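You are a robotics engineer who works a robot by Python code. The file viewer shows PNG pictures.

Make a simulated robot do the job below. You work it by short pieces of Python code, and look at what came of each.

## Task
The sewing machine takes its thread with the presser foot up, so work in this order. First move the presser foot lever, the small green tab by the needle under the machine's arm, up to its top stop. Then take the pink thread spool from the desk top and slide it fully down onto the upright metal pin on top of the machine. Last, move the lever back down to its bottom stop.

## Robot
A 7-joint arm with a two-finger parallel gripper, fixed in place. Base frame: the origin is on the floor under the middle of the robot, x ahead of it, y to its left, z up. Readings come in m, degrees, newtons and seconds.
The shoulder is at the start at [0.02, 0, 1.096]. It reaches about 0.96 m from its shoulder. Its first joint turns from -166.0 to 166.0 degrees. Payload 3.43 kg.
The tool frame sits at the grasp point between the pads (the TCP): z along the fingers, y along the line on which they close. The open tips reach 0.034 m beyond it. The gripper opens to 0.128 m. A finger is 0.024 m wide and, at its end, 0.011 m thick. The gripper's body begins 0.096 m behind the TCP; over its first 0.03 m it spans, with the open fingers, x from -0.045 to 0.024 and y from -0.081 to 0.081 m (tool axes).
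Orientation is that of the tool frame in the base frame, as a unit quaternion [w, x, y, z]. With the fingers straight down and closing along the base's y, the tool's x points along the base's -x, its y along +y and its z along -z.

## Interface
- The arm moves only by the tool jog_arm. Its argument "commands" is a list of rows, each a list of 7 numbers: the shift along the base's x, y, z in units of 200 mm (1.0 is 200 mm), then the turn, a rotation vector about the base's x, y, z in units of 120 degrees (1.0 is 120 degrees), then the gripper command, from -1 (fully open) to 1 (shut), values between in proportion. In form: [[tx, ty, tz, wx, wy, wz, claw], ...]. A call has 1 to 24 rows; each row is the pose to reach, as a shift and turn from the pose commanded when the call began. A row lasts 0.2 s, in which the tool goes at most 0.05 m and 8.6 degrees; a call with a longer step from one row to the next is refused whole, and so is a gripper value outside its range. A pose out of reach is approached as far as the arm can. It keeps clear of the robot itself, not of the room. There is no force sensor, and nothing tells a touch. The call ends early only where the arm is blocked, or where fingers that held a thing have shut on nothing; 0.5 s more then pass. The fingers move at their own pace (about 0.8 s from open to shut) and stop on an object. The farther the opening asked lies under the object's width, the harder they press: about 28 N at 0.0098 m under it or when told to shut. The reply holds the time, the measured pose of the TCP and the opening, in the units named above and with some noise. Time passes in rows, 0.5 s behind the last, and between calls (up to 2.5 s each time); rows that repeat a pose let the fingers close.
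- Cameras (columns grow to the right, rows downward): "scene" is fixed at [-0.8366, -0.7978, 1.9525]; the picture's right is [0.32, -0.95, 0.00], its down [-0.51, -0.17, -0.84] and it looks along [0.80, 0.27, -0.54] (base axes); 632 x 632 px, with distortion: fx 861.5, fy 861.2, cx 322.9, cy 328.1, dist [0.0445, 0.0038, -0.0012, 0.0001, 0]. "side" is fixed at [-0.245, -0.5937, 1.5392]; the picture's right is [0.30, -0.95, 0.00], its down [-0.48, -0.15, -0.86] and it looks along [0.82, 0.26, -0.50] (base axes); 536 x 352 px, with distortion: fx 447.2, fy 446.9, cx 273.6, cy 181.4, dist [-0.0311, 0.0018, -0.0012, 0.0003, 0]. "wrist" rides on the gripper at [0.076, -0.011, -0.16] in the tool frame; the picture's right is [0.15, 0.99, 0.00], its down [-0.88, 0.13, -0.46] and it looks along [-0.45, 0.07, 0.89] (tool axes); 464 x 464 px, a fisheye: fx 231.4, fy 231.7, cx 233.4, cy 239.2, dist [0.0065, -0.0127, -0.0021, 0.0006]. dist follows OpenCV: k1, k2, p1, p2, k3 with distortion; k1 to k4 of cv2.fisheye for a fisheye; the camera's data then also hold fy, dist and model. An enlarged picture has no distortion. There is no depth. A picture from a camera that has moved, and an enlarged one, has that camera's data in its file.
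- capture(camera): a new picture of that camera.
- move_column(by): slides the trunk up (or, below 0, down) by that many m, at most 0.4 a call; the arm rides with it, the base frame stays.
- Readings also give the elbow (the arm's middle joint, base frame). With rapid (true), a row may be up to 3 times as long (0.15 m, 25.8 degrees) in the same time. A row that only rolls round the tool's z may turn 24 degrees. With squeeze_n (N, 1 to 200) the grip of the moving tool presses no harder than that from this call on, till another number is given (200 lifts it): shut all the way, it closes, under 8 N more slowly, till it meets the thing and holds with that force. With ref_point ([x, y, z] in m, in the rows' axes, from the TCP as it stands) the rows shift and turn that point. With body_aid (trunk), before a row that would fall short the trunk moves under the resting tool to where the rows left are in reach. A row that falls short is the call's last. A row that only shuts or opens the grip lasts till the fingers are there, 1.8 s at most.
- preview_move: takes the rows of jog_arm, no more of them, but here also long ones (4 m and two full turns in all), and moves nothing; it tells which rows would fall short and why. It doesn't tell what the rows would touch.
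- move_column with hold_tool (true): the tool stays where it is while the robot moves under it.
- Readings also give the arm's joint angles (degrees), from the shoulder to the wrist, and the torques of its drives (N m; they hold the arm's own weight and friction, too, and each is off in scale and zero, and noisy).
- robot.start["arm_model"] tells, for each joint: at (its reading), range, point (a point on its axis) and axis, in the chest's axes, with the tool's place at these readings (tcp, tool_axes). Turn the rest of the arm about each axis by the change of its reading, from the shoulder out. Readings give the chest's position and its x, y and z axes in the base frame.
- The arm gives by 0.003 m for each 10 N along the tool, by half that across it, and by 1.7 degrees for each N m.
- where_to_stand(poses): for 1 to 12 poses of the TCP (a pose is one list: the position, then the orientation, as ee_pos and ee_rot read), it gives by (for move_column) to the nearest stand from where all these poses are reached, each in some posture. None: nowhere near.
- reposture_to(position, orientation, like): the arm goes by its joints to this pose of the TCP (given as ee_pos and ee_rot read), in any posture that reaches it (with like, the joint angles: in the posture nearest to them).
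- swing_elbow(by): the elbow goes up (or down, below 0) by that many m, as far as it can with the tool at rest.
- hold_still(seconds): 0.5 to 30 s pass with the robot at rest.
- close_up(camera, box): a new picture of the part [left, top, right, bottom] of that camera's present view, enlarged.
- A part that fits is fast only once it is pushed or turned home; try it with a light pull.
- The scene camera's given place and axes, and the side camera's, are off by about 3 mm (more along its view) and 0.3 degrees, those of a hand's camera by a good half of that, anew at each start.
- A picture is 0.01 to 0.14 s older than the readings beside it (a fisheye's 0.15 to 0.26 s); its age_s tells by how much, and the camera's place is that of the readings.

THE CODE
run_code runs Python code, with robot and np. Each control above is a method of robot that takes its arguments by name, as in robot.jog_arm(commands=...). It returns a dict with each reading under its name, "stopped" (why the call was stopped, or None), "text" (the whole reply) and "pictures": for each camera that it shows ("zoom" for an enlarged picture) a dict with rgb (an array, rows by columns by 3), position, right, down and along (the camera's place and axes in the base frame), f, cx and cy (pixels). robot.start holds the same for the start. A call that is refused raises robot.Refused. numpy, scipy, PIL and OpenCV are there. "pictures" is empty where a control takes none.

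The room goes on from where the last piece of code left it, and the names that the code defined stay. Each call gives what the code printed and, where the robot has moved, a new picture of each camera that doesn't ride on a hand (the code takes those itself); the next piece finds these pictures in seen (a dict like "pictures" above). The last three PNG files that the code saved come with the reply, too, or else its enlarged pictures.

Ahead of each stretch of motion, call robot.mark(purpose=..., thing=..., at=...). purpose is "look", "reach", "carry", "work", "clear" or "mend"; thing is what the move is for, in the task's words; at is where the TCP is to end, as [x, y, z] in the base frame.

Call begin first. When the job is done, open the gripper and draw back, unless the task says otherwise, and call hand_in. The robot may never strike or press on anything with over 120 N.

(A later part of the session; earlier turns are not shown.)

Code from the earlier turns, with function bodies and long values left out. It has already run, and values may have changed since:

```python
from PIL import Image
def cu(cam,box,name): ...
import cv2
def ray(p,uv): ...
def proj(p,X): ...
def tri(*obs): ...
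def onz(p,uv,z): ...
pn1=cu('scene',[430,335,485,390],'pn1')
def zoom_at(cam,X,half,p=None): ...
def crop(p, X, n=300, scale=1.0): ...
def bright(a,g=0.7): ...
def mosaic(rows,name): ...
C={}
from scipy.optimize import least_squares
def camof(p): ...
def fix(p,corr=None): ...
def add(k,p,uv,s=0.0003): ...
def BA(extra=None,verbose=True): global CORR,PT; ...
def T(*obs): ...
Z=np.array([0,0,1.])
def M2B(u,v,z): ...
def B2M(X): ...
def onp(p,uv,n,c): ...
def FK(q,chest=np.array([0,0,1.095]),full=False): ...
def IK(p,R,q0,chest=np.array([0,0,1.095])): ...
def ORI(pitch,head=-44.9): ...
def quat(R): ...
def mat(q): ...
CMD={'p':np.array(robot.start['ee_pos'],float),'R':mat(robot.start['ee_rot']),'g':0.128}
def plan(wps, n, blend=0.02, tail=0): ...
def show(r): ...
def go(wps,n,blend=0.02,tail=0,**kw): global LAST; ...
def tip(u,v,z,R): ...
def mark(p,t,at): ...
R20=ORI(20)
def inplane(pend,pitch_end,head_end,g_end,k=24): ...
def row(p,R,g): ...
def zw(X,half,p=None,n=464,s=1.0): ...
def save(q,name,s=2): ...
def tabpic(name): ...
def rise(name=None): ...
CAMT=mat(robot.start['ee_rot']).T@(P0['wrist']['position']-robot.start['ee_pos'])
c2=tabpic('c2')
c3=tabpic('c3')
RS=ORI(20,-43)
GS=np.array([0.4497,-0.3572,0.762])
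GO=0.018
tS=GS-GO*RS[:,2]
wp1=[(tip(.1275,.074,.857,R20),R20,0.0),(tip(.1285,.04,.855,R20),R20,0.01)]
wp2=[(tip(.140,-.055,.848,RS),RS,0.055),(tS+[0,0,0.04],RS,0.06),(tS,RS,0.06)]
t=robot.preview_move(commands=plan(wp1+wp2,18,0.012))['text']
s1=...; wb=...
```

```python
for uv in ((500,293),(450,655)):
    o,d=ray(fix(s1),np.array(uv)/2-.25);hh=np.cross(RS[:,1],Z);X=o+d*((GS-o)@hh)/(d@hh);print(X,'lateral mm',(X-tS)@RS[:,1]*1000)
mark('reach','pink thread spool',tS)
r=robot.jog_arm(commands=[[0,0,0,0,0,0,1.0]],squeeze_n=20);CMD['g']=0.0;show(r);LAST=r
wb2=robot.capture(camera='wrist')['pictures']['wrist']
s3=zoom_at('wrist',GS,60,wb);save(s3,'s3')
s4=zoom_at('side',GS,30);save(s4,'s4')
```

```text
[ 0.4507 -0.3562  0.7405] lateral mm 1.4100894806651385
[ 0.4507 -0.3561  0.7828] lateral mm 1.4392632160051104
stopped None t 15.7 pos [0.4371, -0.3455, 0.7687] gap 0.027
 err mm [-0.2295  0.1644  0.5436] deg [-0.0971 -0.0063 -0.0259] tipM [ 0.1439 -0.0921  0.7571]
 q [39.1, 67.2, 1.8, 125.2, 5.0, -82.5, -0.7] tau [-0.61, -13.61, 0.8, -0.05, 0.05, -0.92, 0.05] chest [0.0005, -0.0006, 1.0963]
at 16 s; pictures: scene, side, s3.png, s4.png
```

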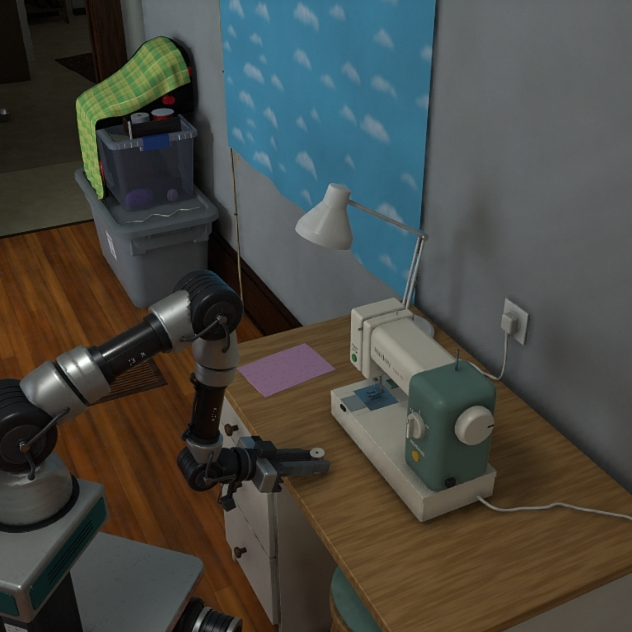

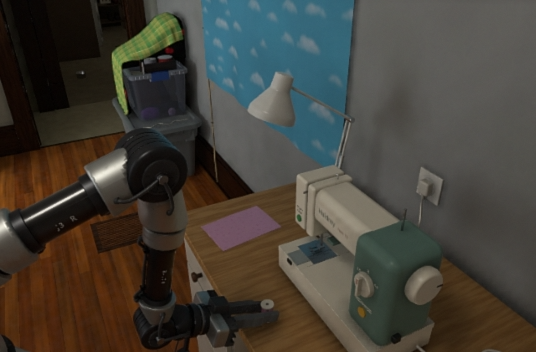

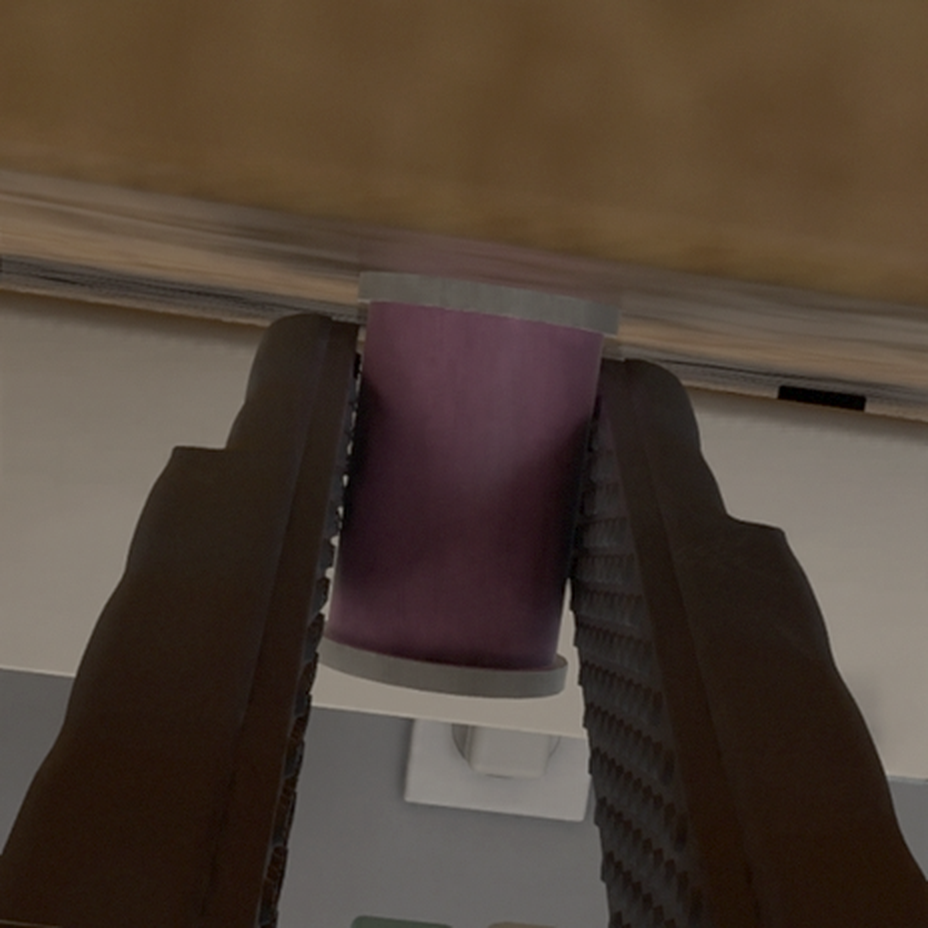

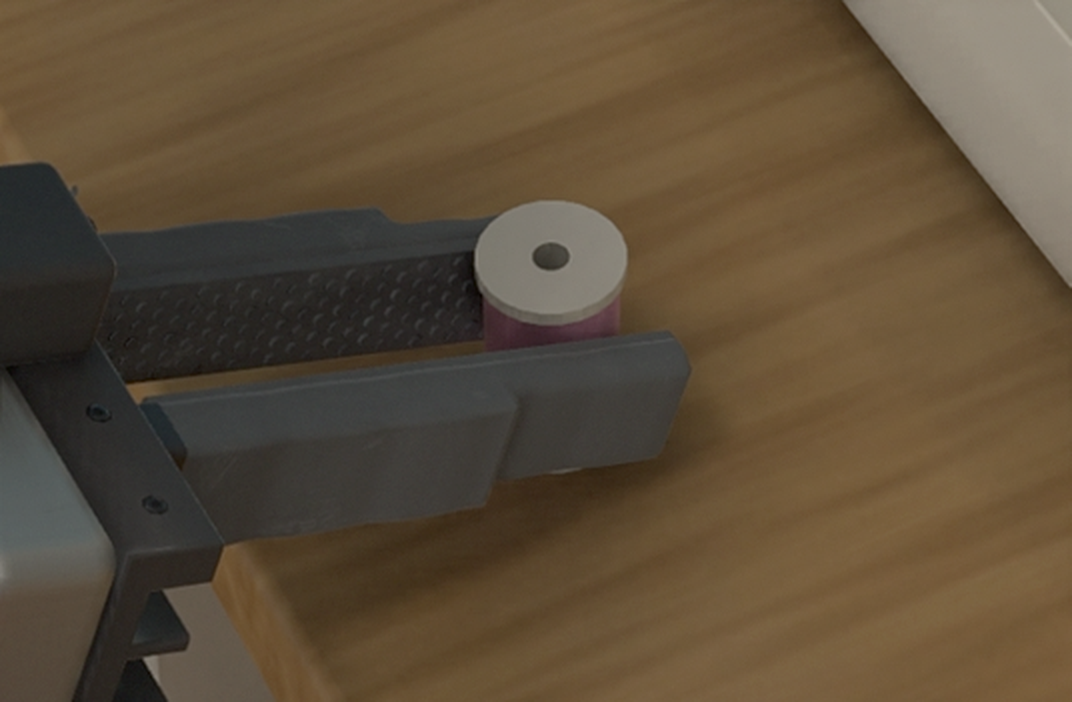

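```python
RP=ORI(20,-53)
pin=PT['pin'].copy()
def gt(G,R):return np.array(G)-GO*R[:,2]
tP=gt([pin[0],pin[1],1.105],RP)
wp=[(gt(M2B(.148,-.106,.82),RS),RS,0),(gt(M2B(.235,-.055,1.07),ORI(20,-49)),ORI(20,-49),0),(gt(M2B(.28,.04,1.115),ORI(20,-52)),ORI(20,-52),0),(tP,RP,0)]
rows=plan(wp,22,0.025)
for rw in rows[::2]:print(B2M(CMD['p']+0.2*np.array(rw[:3])+GO*RS[:,2]))
t=robot.preview_move(commands=rows+[row(tP-[0,0,.06],RP,0)])['text'];print(t)
if t.startswith('every row'):
    mark('carry','pink thread spool',tP);go(wp,22,0.025)
    wc=robot.capture(camera='wrist')['pictures']['wrist']
    X=pin+[0,0,0.012]
    p1=zoom_at('wrist',X,70,wc);save(p1,'p1')
    p2=zoom_at('side',X,32);save(p2,'p2')
    p3=zoom_at('scene',X,40);save(p3,'p3',1)
```

```text
[ 0.1448 -0.1068  0.7683]
[ 0.1473 -0.1059  0.798 ]
[ 0.1577 -0.1002  0.8473]
[ 0.175  -0.0898  0.8993]
[ 0.1928 -0.0792  0.9513]
[ 0.2105 -0.0686  1.0032]
[ 0.2284 -0.0555  1.053 ]
[ 0.2487 -0.0213  1.0854]
[0.2702 0.0251 1.106 ]
[0.2898 0.0703 1.1096]
[0.3011 0.0973 1.1059]
every row is in reach
stopped None t 20.7 pos [0.4721, -0.6069, 1.1115] gap 0.027
 err mm [-1.6022 -0.4494  0.3436] deg [-0.0001  0.1733  0.3358] tipM [0.3097 0.1169 1.0998]
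 q [51.7, 32.2, -2.6, 95.2, -5.3, -17.3, 5.8] tau [-0.12, -14.3, 0.34, -5.65, 0.05, -0.85, 0.0] chest [0.0004, -0.0001, 1.0955]
at 21 s; pictures: scene, side, p1.png, p2.png, p3.png
```

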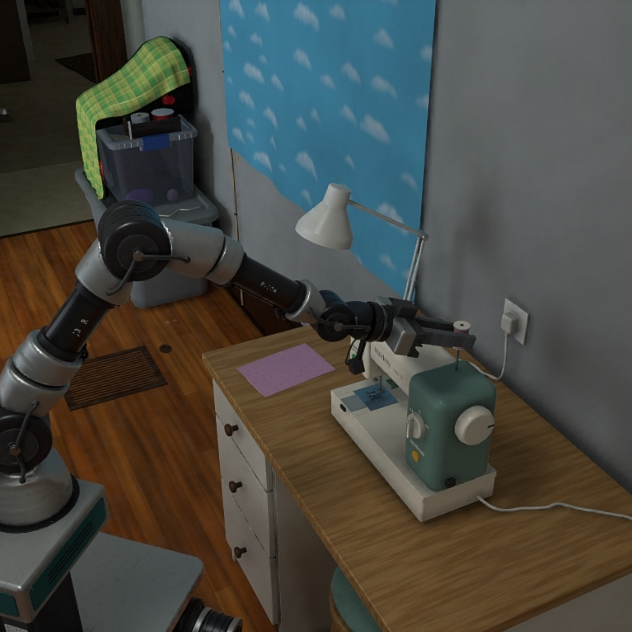

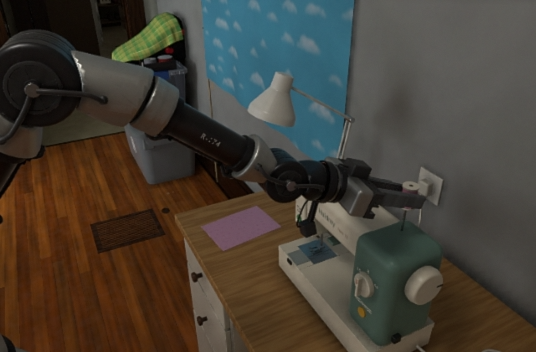

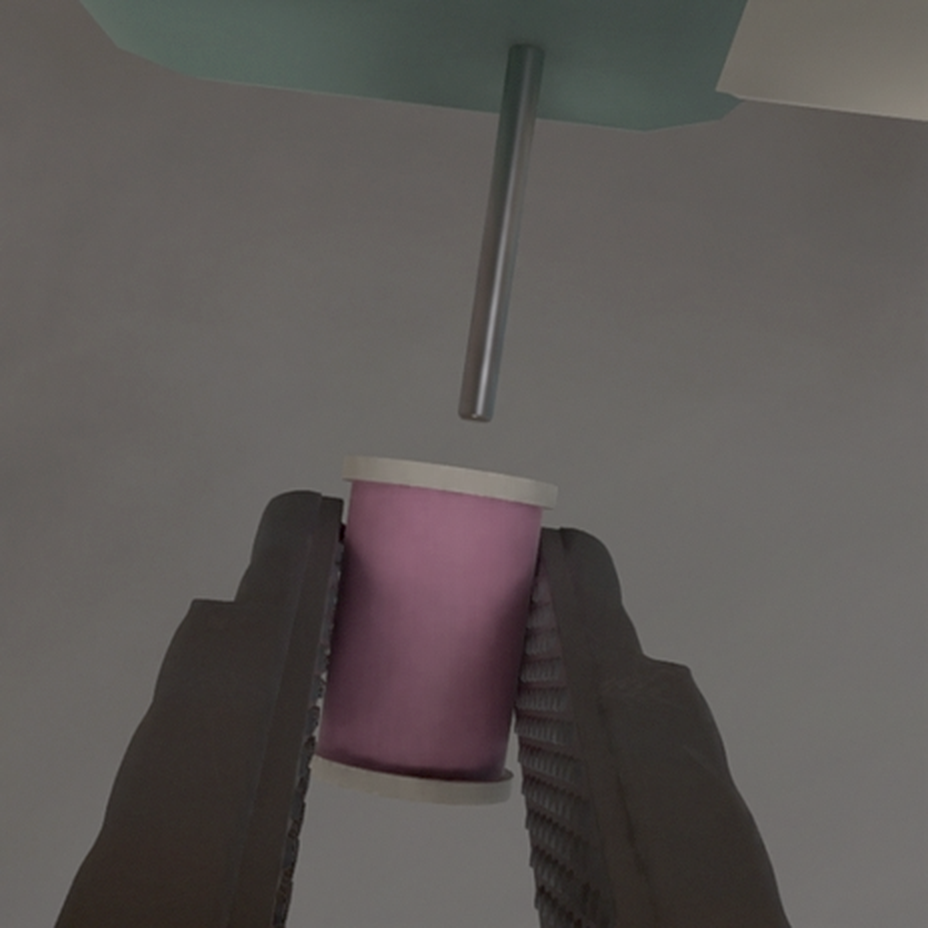

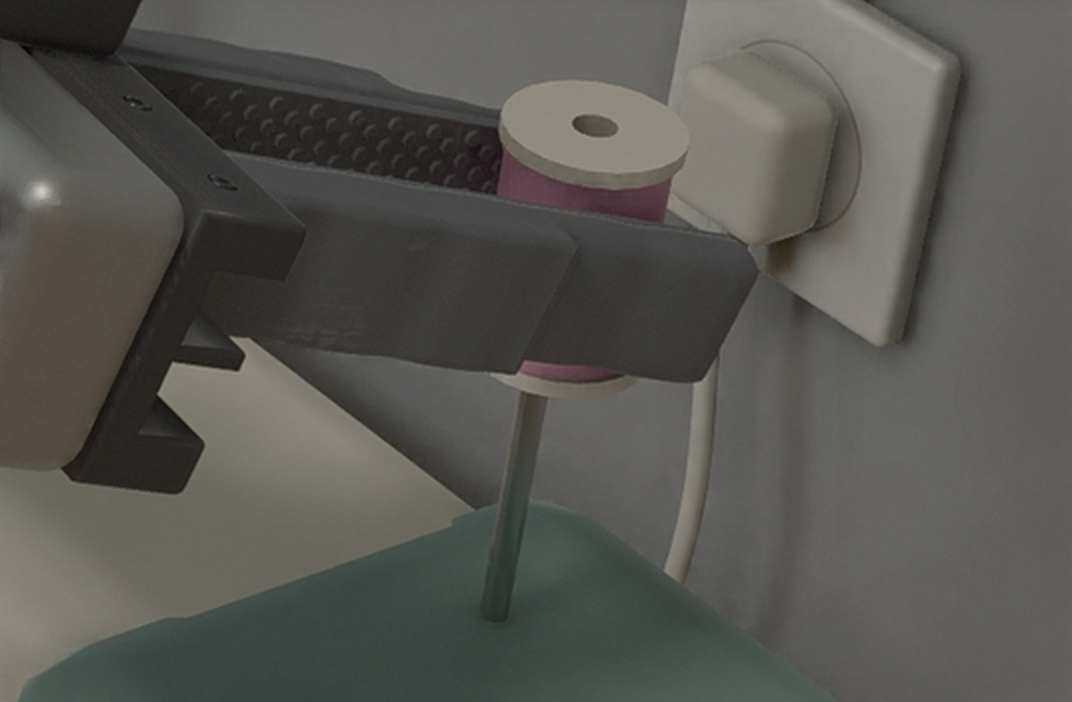

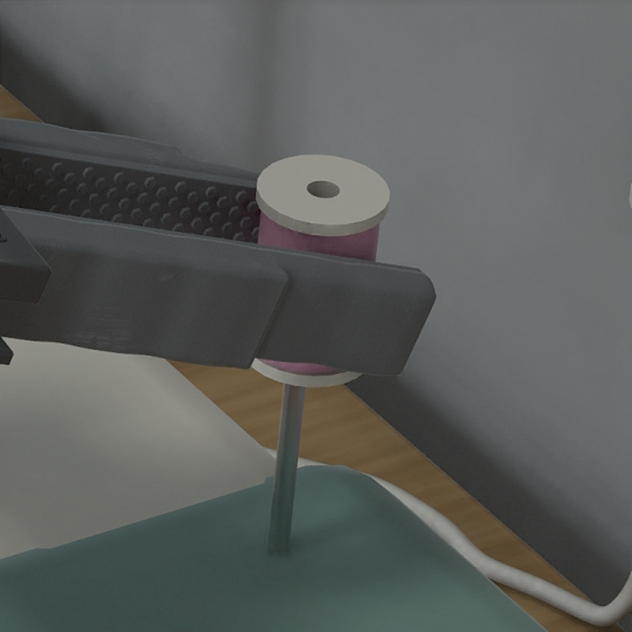

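```python
wc=robot.capture(camera='wrist')['pictures']['wrist']
p1b=zoom_at('wrist',X,70,wc);p2b=zoom_at('side',X,32);p3b=zoom_at('scene',X,40)
for a,b in ((p1,p1b),(p2,p2b),(p3,p3b)):
    print(a['position'],b['position'],a['cx'],b['cx'],a['cy'],b['cy'],cv2.phaseCorrelate(a['rgb'][...,0].astype(np.float32),b['rgb'][...,0].astype(np.float32)))
h2=lambda *uv:np.array(uv)/2-.25
def anchor(p,obs):
    q=fix(p);sh=[]
    for pp,uv,Xp in obs:
        o,d=ray(fix(pp),uv);e=Xp-o;sh.append(e-d*(e@d))
    print('anchor shifts',np.array(sh)*1000)
    q['position']=q['position']+np.mean(sh,axis=0);return q
pinb=PT['pinb']
A1=anchor(p1,[(p1,h2(474.5,417),pin)]);anchor(p1,[(p1,h2(527,50),pinb)])
A2=anchor(p2,[(C['pin','side'],(137,109),pin),(p2,h2(494.5,615),pinb)])
A3=anchor(p3,[(pn1,(325.5,153),pin),(pn1,(301,406),pinb)])
H=0.043
def circ(c,ax,r,n=120):
    e1=np.cross(ax,[1,0,0]);e1/=np.linalg.norm(e1);e2=np.cross(ax,e1);t=np.linspace(0,2*np.pi,n)
    return c+r*(np.outer(np.cos(t),e1)+np.outer(np.sin(t),e2))
def rr(x):
    b=x[:3];ax=np.array([x[3],x[4],1]);ax/=np.linalg.norm(ax);Hh=x[5];Rf=x[6];top=b+Hh*ax;out=[]
    def pt(A,uv,Xp):o,d=ray(A,uv);out.extend(np.cross(d,Xp-o))
    def oncirc(A,uv,c):
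        o,d=ray(A,uv);Y=o+d*((c-o)@ax)/(d@ax);out.append((np.linalg.norm(Y-c)-Rf)*0.7)
    def sil(A,uv,r):
        o,d=ray(A,uv);n=np.cross(d,ax);n/=np.linalg.norm(n);out.append(abs((b-o)@n)-r)
    pt(A1,h2(450,482),b+0.0015*ax);pt(A2,h2(595.5,125.5),top);pt(A3,(323,189),top)
    for uv in ((495,376),(565,399),(637,382)):oncirc(A2,h2(*uv),b)
    for uv in ((252,368),(307,387),(363,374)):oncirc(A3,uv,b)
    for uv in ((500,122),(690,135),(580,80)):oncirc(A2,h2(*uv),top)
    for uv in ((257,186),(390,194),(320,155)):oncirc(A3,uv,top)
    sil(A1,h2(343,468),Rf);sil(A1,h2(557,496),Rf);sil(A1,h2(513,783),Rf)
    return np.array(out)*1000
s=least_squares(rr,[pin[0],pin[1],1.083,0,0,0.043,0.015],x_scale=[1e-3]*3+[.02,.02,1e-3,1e-3])
print(s.x,'offset mm',(s.x[:3]-pin)*1000,'tilt',np.degrees(s.x[3:5]),'res',s.fun.round(2))
b=s.x[:3];ax=np.array([s.x[3],s.x[4],1]);ax/=np.linalg.norm(ax)
for nm,A,img in (('o1',A1,p1b),('o2',A2,p2b),('o3',A3,p3b)):
    im=cv2.resize(bright(img['rgb']),None,fx=2,fy=2,interpolation=cv2.INTER_CUBIC)
    for c,a_,r_,col in ((b,ax,s.x[6],(255,0,0)),(b+s.x[5]*ax,ax,s.x[6],(255,0,0)),(b+s.x[5]*ax,ax,.0038,(255,0,0)),(pin,Z,.0025,(0,255,0)),(pinb,Z,.0025,(0,255,0))):
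        pts=np.array([proj(A,Y)*2+.5 for Y in circ(c,a_,r_)]);cv2.polylines(im,[(pts*16).astype(np.int32)],True,col,1,cv2.LINE_AA,4)
    Image.fromarray(im).save(nm+'.png')
```

```text
[ 0.3571 -0.4743  1.0936] [ 0.3571 -0.4743  1.0936] 215.5 215.5 356.0 356.0 ((0.00487852536721789, 0.013139518070545364), 0.8921568802992503)
[-0.245  -0.5937  1.5392] [-0.245  -0.5937  1.5392] -452.8 -452.8 40.1 40.1 ((-0.005208038268222026, 0.0012918435458857402), 0.9602320796668284)
[-0.8366 -0.7978  1.9525] [-0.8366 -0.7978  1.9525] -774.0 -774.0 214.1 214.1 ((-0.0005327638295398174, 0.004677542047375027), 0.945951503328979)
anchor shifts [[-0.6185 -0.4913 -0.4033]]
anchor shifts [[-0.7914 -0.4568 -0.5151]]
anchor shifts [[-0.0627  0.0508 -0.1018]
 [ 0.0554  0.1024  0.0739]]
anchor shifts [[ 0.0639 -0.0249  0.0909]
 [ 0.0893  0.0584  0.1381]]
[ 0.4829 -0.6221  1.0815 -0.0006 -0.0021  0.0439  0.0151] offset mm [-1.0034 -2.1357  7.665 ] tilt [-0.0342 -0.1225] res [ 0.07  0.06 -0.03  0.01  0.1   0.01 -0.02  0.16  0.   -0.23  0.17 -0.04
  0.12  0.01  0.06  0.24 -0.01  0.   -0.16 -0.01 -0.15 -0.02  0.06 -0.05]
at 21 s; pictures: o1.png, o2.png, o3.png
```

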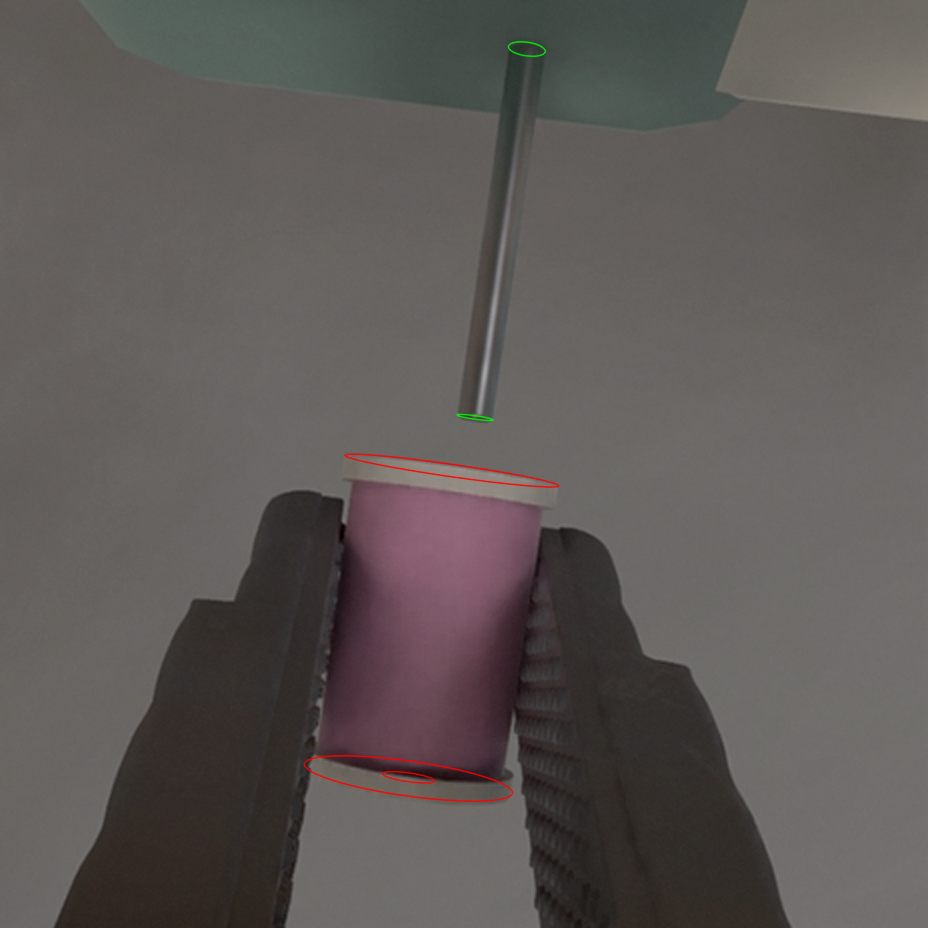

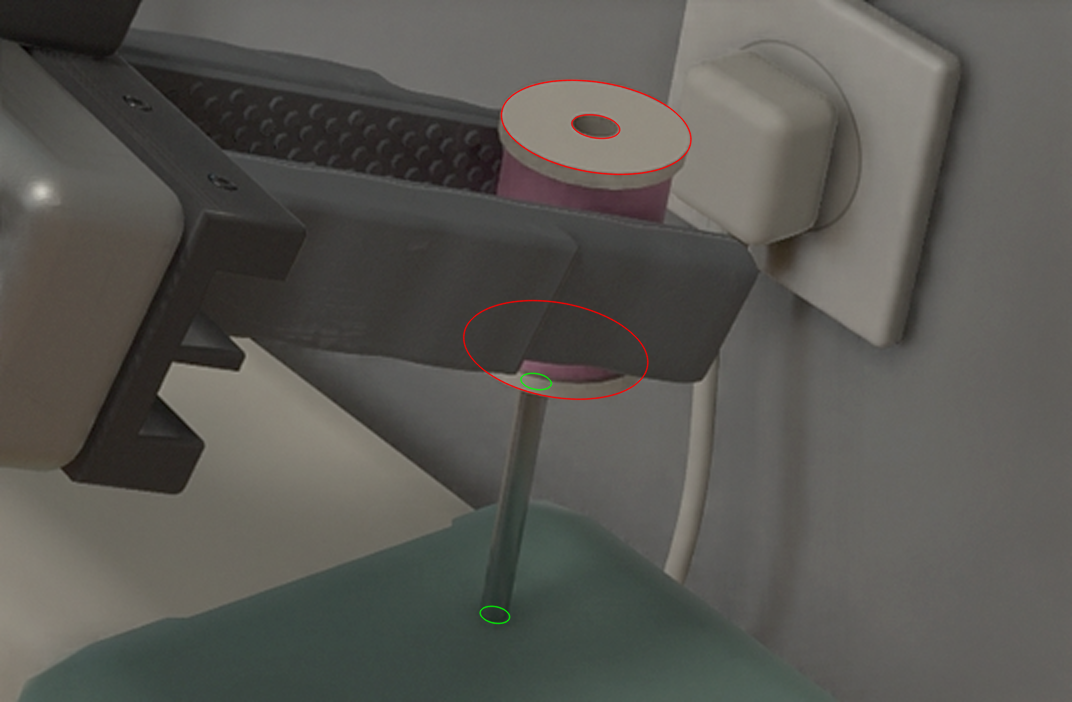

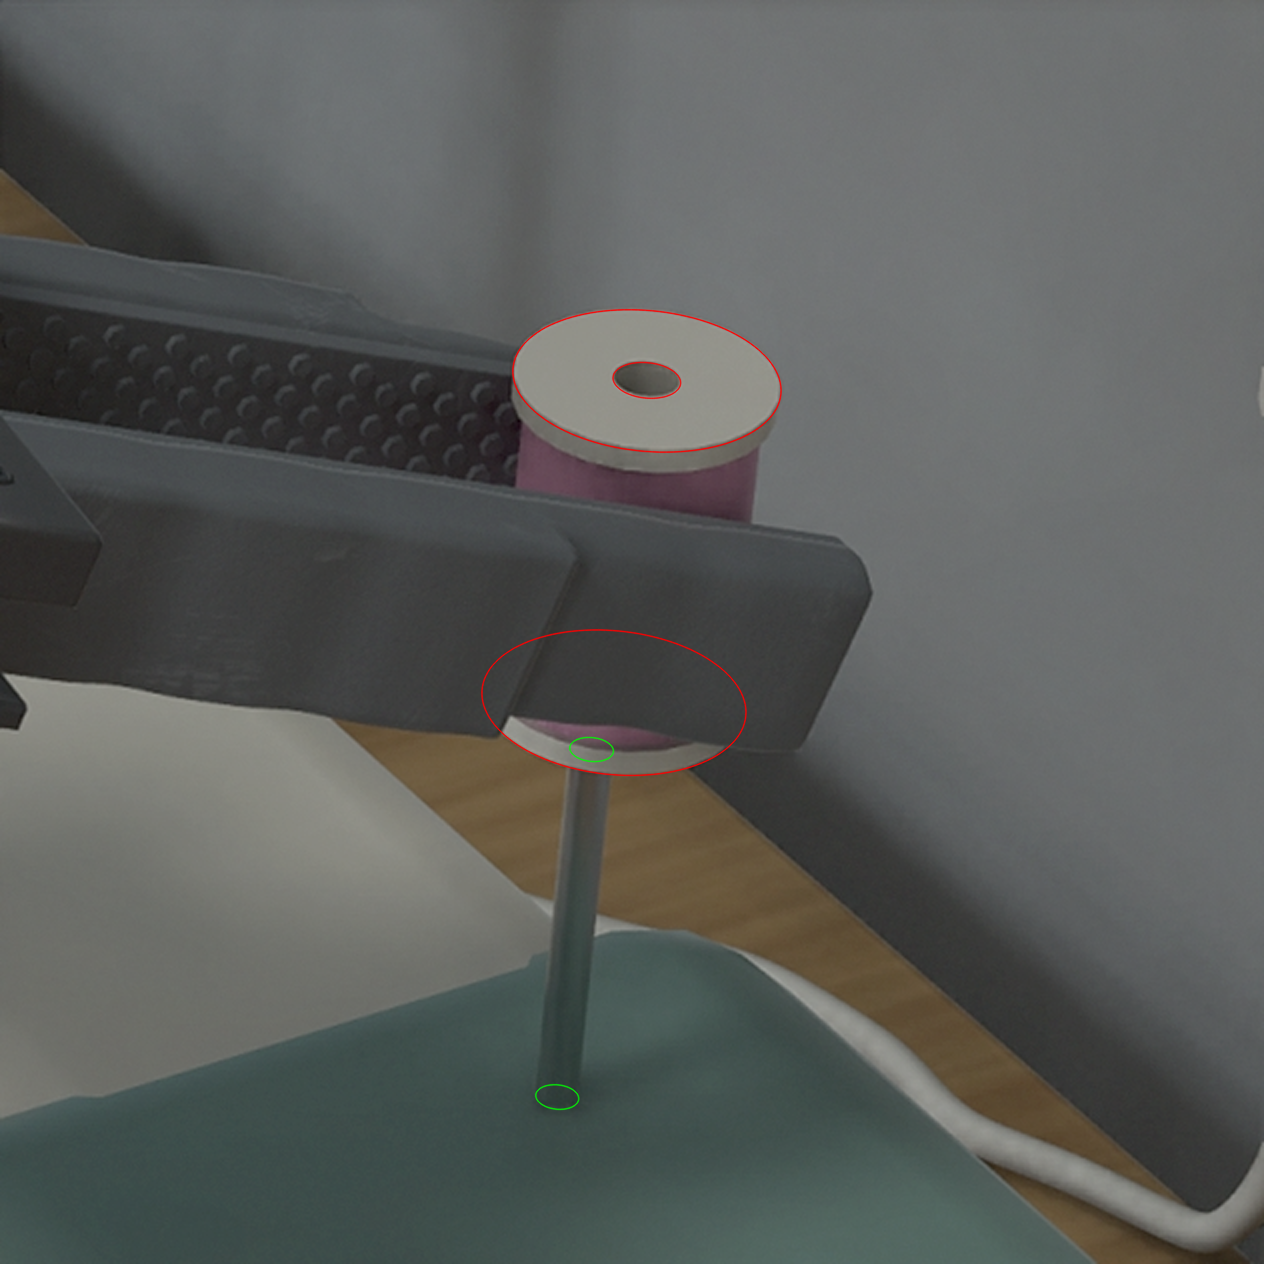

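```python
tg=CMD['p']+np.array([0.0009,0.0021,-0.005])
mark('carry','pink thread spool',tg);go([(tg,RP,0)],2)
def track(ref,new,box,m=60):
    x0,y0,x1,y1=box;g=lambda a:cv2.GaussianBlur(a.astype(np.float32),(0,0),0.8)
    s=cv2.matchTemplate(g(new['rgb']),g(ref['rgb'])[y0:y1,x0:x1],cv2.TM_CCOEFF_NORMED)
    j,i=np.unravel_index(s.argmax(),s.shape)
    dj=0.5*(s[j-1,i]-s[j+1,i])/(s[j-1,i]-2*s[j,i]+s[j+1,i]);di=0.5*(s[j,i-1]-s[j,i+1])/(s[j,i-1]-2*s[j,i]+s[j,i+1])
    return np.array([i+di-x0,j+dj-y0]),float(s.max())
b0=b.copy();HS=s.x[5]
def spool_now(use_base=False):
    q1=zoom_at('wrist',X,70,wc);q2=zoom_at('side',X,32);q3=zoom_at('scene',X,40)
    d2,c2_=track(p2b,q2,(275,48,322,80));d3,c3_=track(p3b,q3,(290,165,356,215))
    ds,cs=track(p1b,q1,(165,225,285,275));dp,cp=track(p1b,q1,(222,175,256,214))
    print('tracks',d2,c2_,d3,c3_,ds,cs,dp,cp)
    top0=b0+HS*ax
    B1=anchor(q1,[(q1,proj(A1,pin)+dp,pin)])
    B1['position']=B1['position']+HS*ax
    Xt,e=tri((A2,proj(A2,top0)+d2),(A3,proj(A3,top0)+d3),(B1,proj(A1,b0)+ds))
    print('bottom - pin top, mm',(Xt-HS*ax-pin)*1000,e*1000)
    save(q1,'p1');save(q2,'p2')
    return Xt-HS*ax
bn=spool_now()
```

```text
stopped None t 21.5 pos [0.4722, -0.6063, 1.1069] gap 0.027
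 err mm [-2.4022 -1.9494  0.7436] deg [-0.0379  0.2236 -0.021 ] tipM [0.3095 0.1165 1.0952]
 q [50.1, 32.4, -4.0, 95.7, -3.5, -18.0, 5.1] tau [-0.93, -14.37, 0.02, -5.36, 0.1, -0.96, -0.05] chest [0.0004, -0.0001, 1.0955]
tracks [-7.271   6.8398] 0.9950798749923706 [-9.0324  9.6589] 0.9946070313453674 [0.0017 0.0243] 0.9993131756782532 [-7.6075 11.4846] 0.9590896368026733
anchor shifts [[-1.8188 -1.5284 -0.1544]]
bottom - pin top, mm [-0.4359 -0.2587  4.3553] [0.0228 0.0176 0.0135]
at 21 s; pictures: scene, side, p1.png, p2.png
```

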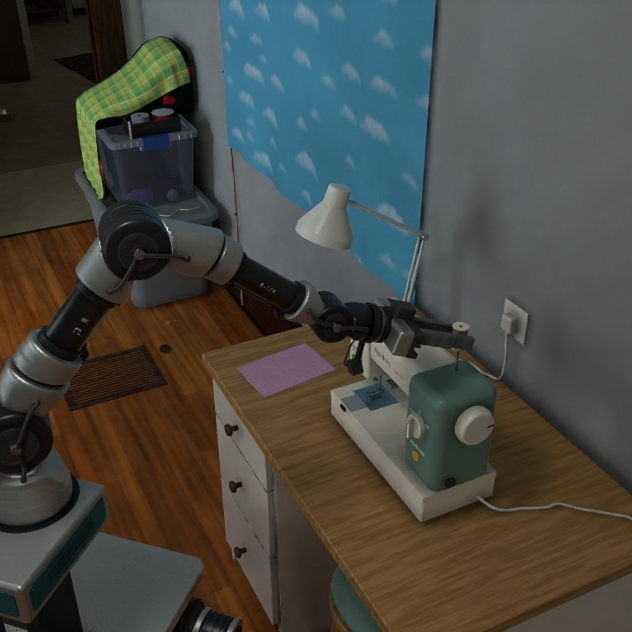

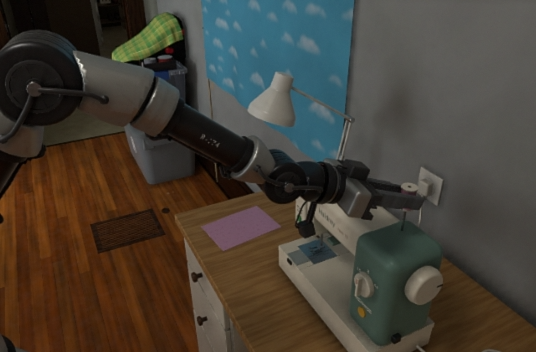

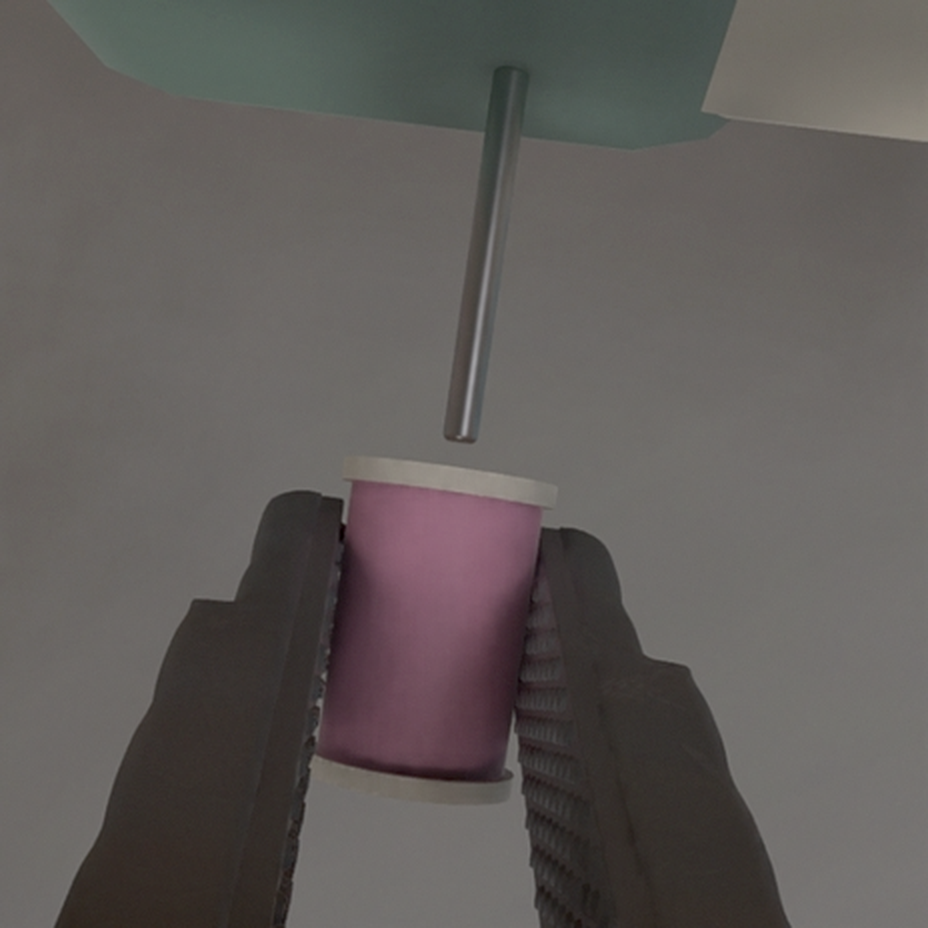

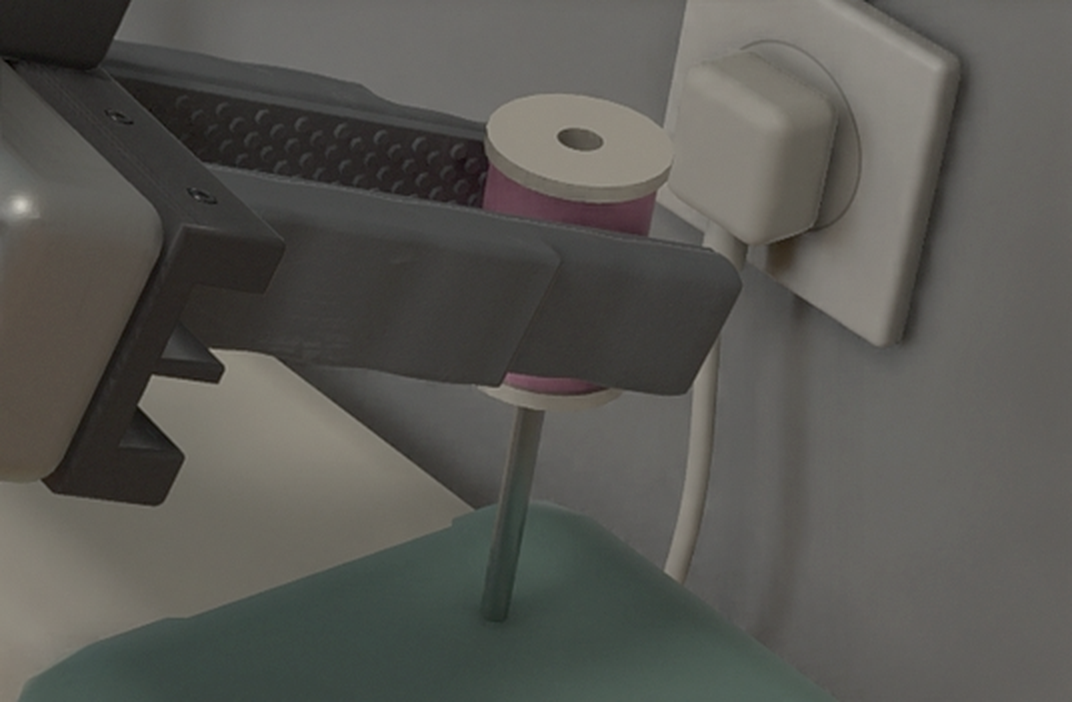

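```python
tg=CMD['p']+np.array([0.0003,0.0002,-0.012])
mark('carry','pink thread spool',tg);go([(tg,RP,0)],4)
def spool_top():
    q1=zoom_at('wrist',X,70,wc);q2=zoom_at('side',X,32);q3=zoom_at('scene',X,40)
    d2,c2_=track(p2b,q2,(255,42,342,88));d3,c3_=track(p3b,q3,(262,158,385,228));ds,cs=track(p1b,q1,(176,236,270,275))
    print('tracks',d2,c2_,d3,c3_,'in hand',ds,cs)
    top0=b0+HS*ax
    for A,d in ((A2,d2),(A3,d3)):
        o,dd=ray(A,proj(A,top0)+d);Y=o+dd*(pin[0]-o[0])/dd[0];print('bottom - pin base mm',(Y-HS*ax-pinb)*1000)
    save(q1,'p1');save(q2,'p2')
spool_top()
```

```text
stopped None t 22.8 pos [0.4757, -0.6051, 1.095] gap 0.027
 err mm [ 0.7978 -0.9494  0.8436] deg [ 0.1049  0.1524 -0.0462] tipM [0.3061 0.1181 1.0833]
 q [49.6, 33.4, -4.5, 96.3, -2.9, -19.6, 4.8] tau [-0.15, -14.67, 0.04, -5.56, 0.05, -0.85, -0.01] chest [0.0004, -0.0001, 1.0955]
tracks [-17.6499  38.296 ] 0.9469974637031555 [-18.8699  54.6469] 0.9874457716941833 in hand [ 0.0503 -0.0156] 0.9976645708084106
bottom - pin base mm [-0.004   1.2379 40.8468]
bottom - pin base mm [-0.004   1.0526 40.8841]
at 23 s; pictures: scene, side, p1.png, p2.png
```

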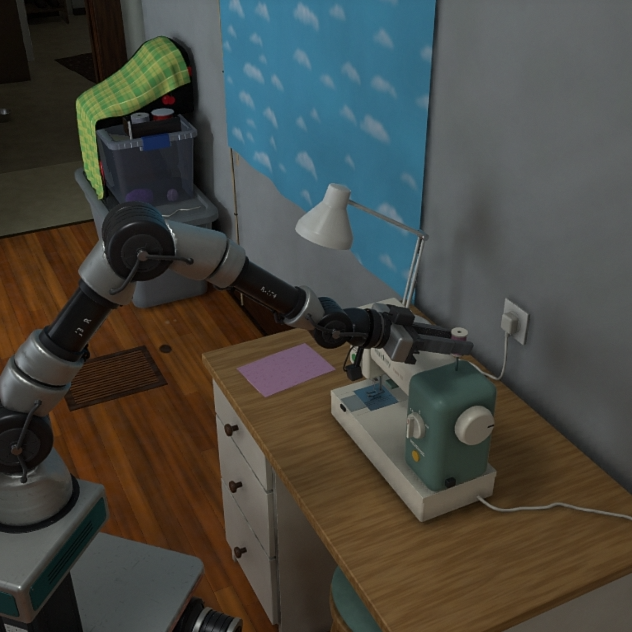

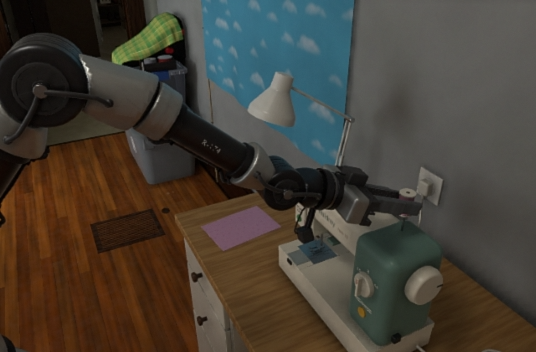

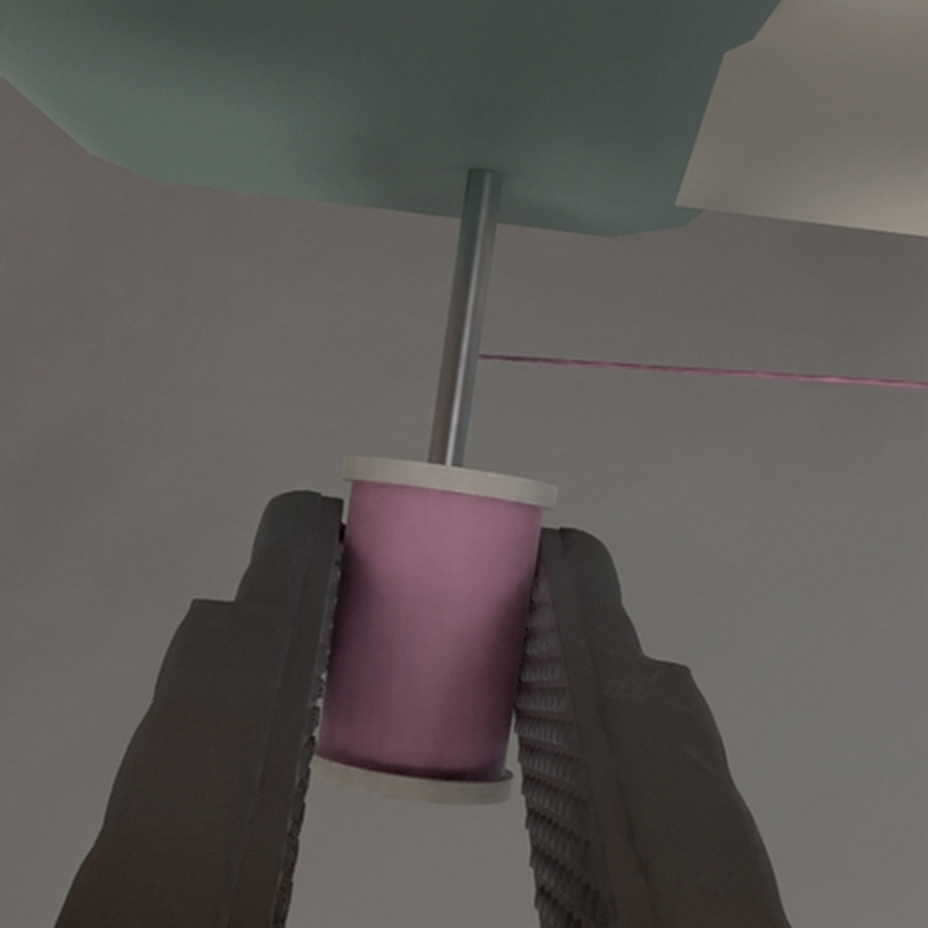

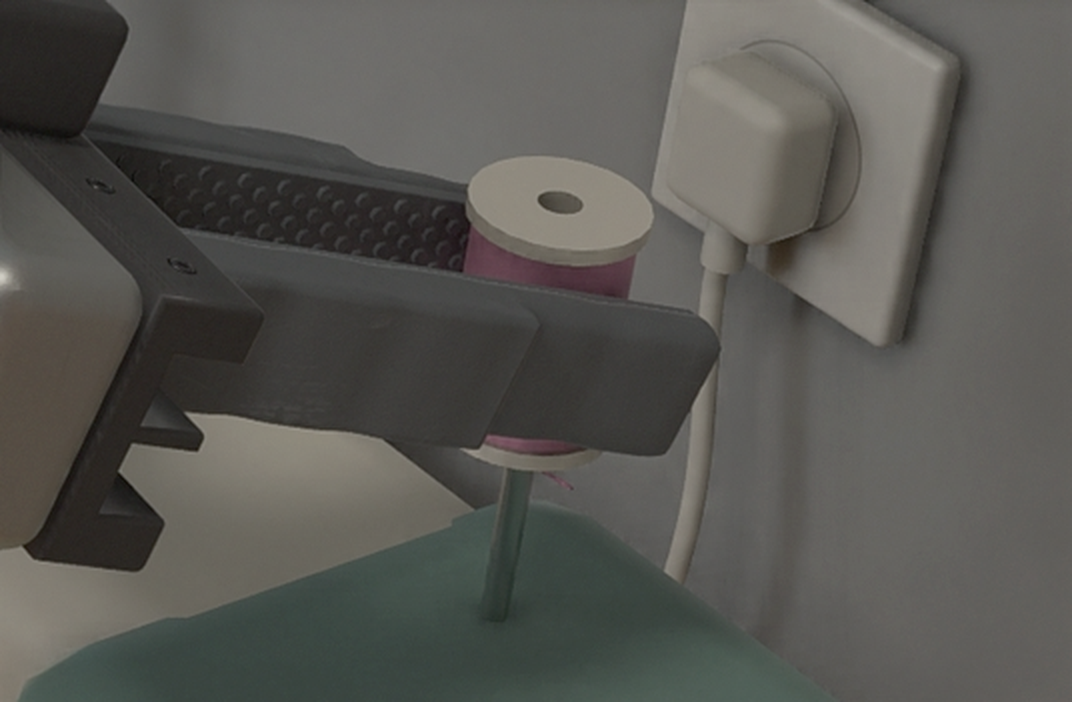

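```python
p_=CMD['p'].copy()
tg=p_+np.array([-0.0005,-0.0008,-0.042])
mark('carry','pink thread spool',tg);go([(p_+np.array([-0.0005,-0.0008,-0.008]),RP,0),(tg,RP,0)],8,blend=0.003)
spool_top()
```

```text
stopped None t 25.1 pos [0.4733, -0.6062, 1.0543] gap 0.027
 err mm [-1.1022 -1.2494  2.1436] deg [-0.1091  0.0808 -0.0335] tipM [0.3086 0.1172 1.0427]
 q [51.1, 37.3, -2.7, 97.6, -1.5, -24.9, 2.8] tau [-0.17, -13.95, 0.5, -4.35, 0.06, -0.63, 0.04] chest [-0.0004, 0.0007, 1.0961]
tracks [-32.3518 142.6961] 0.82364422082901 [-31.082  206.7059] 0.8035027384757996 in hand [0.1355 0.9175] 0.9376946091651917
bottom - pin base mm [-0.004   0.0503 -0.937 ]
bottom - pin base mm [-0.004   0.4023 -0.9294]
at 25 s; pictures: scene, side, p1.png, p2.png
```

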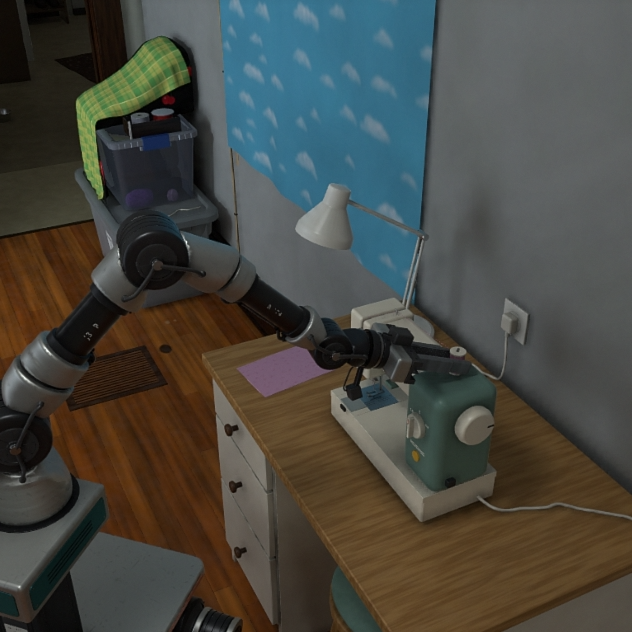

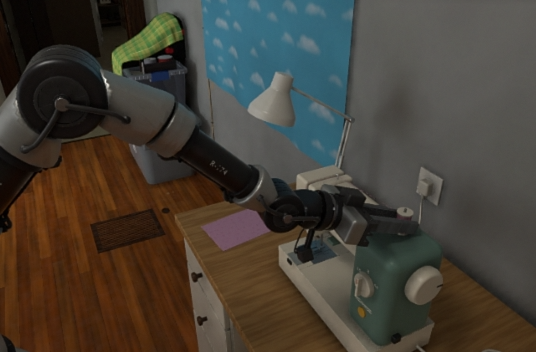

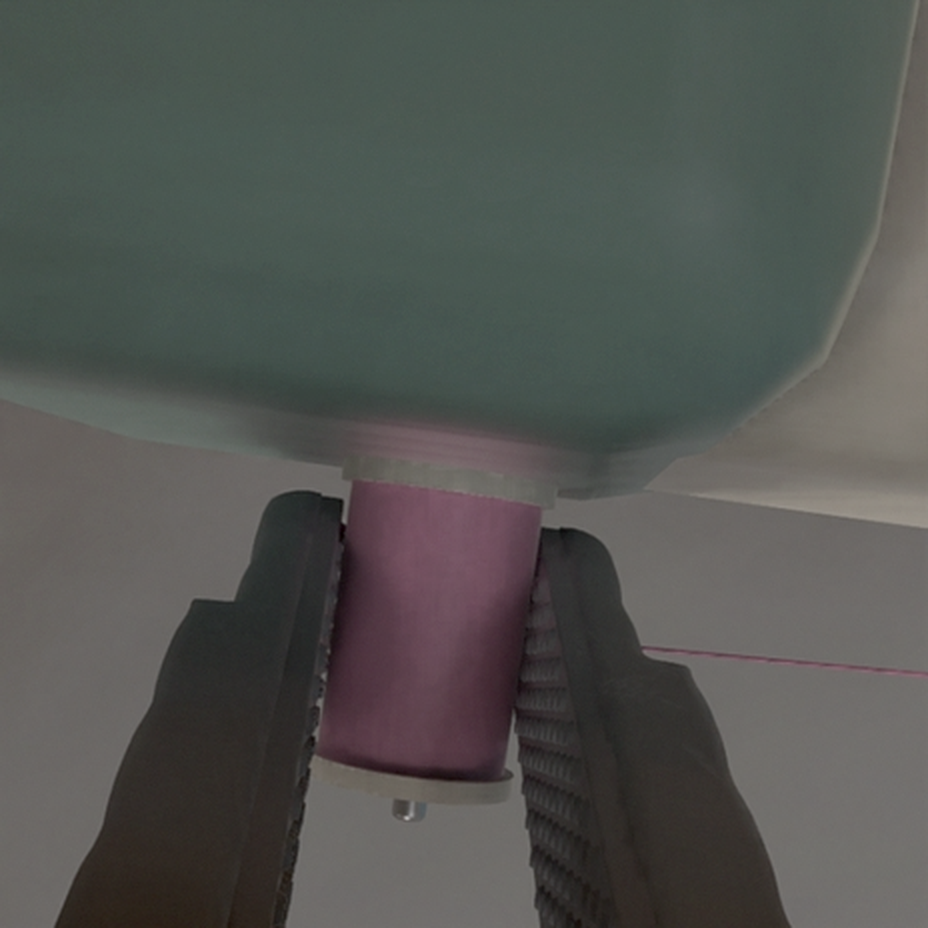

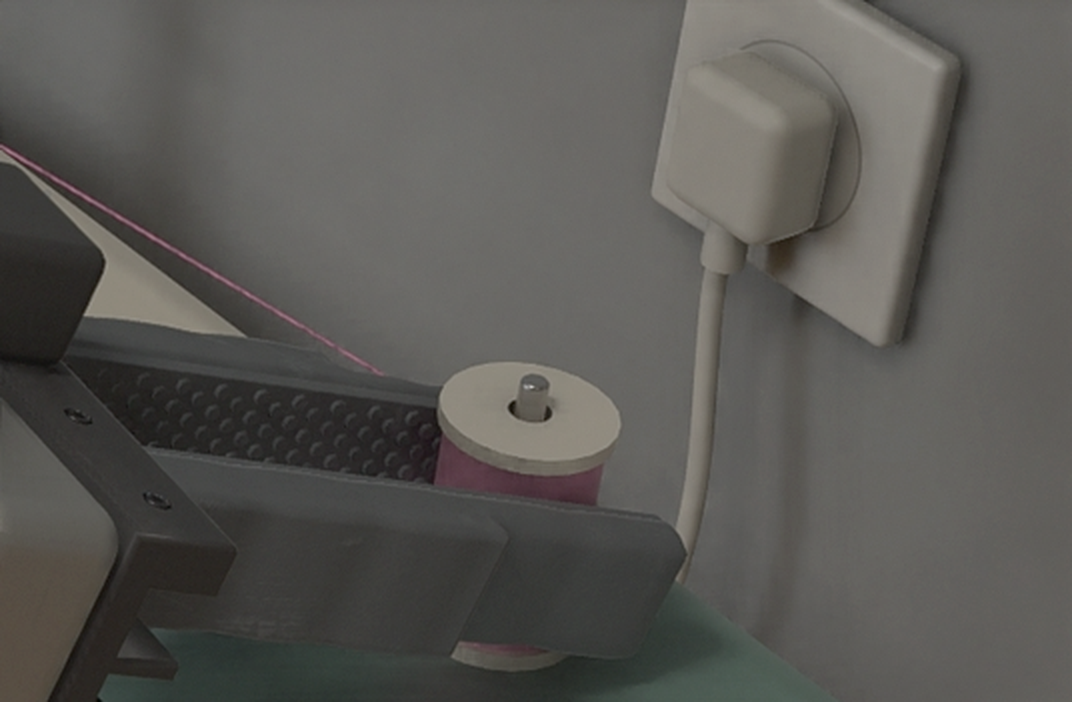

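```python
R10=ORI(10);p_=CMD['p'].copy();hP=np.cross(RP[:,1],Z)
back=p_-0.075*hP+[0,0,0.012]
wpL=[(tip(.265,-.012,1.045,ORI(18,-50)),ORI(18,-50),0.035),(tip(.14,-.025,.918,R10),R10,0.0),(tip(.129,.015,.909,R10),R10,0.0),(tip(.129,.084,.909,R10),R10,0.0)]
t=robot.preview_move(commands=plan([(back,RP,.055)]+wpL,22,0.012))['text'];print(t)
if t.startswith('every row'):
    mark('clear','pink thread spool',back)
    CMD['g']=0.055
    rows=[[0,0,0,0,0,0,1-0.055/0.064]]+plan([(back,RP,0.055)],5)
    r=robot.jog_arm(commands=rows);CMD['p']=back;show(r)
    q=zoom_at('side',pinb+[0,0,.025],32);save(q,'p2')
    rise()
    if r['stopped'] is None:
        mark('reach','presser foot lever',wpL[-1][0]);go(wpL,20,0.012)
        rise('e1');c4=tabpic('c4')
```

```text
every row is in reach
stopped None t 27.2 pos [0.4287, -0.5439, 1.0646] gap 0.0552
 err mm [-0.5661  1.1529  0.4436] deg [-0.1048  0.0052 -0.3022] tipM [0.2961 0.0416 1.053 ]
 q [50.2, 27.2, -3.4, 113.9, -1.2, -31.1, 2.3] tau [-0.63, -13.01, 0.43, -4.63, 0.16, -0.93, -0.07] chest [-0.0003, 0.0007, 1.096]
rise mm [(6.12, 0.61), (8.93, 0.93)] {'ee_pos': None, 'joint torques': None, 'time': None}
stopped None t 31.6 pos [0.5716, -0.4584, 0.9161] gap 0.0002
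 err mm [-0.4254 -0.966   1.196 ] deg [ 0.0051  0.2754 -0.1666] tipM [0.1301 0.0844 0.9101]
 q [38.7, 54.8, 2.1, 104.5, 9.1, -59.6, -5.1] tau [-0.17, -15.41, 0.29, -3.33, -0.03, -0.85, -0.01] chest [-0.0003, 0.0006, 1.0961]
rise mm [(5.99, 0.59), (3.28, 0.9)] {'ee_pos': None, 'joint torques': None, 'time': None}
at 32 s; pictures: scene, side, p2.png, e1.png, c4.png
```

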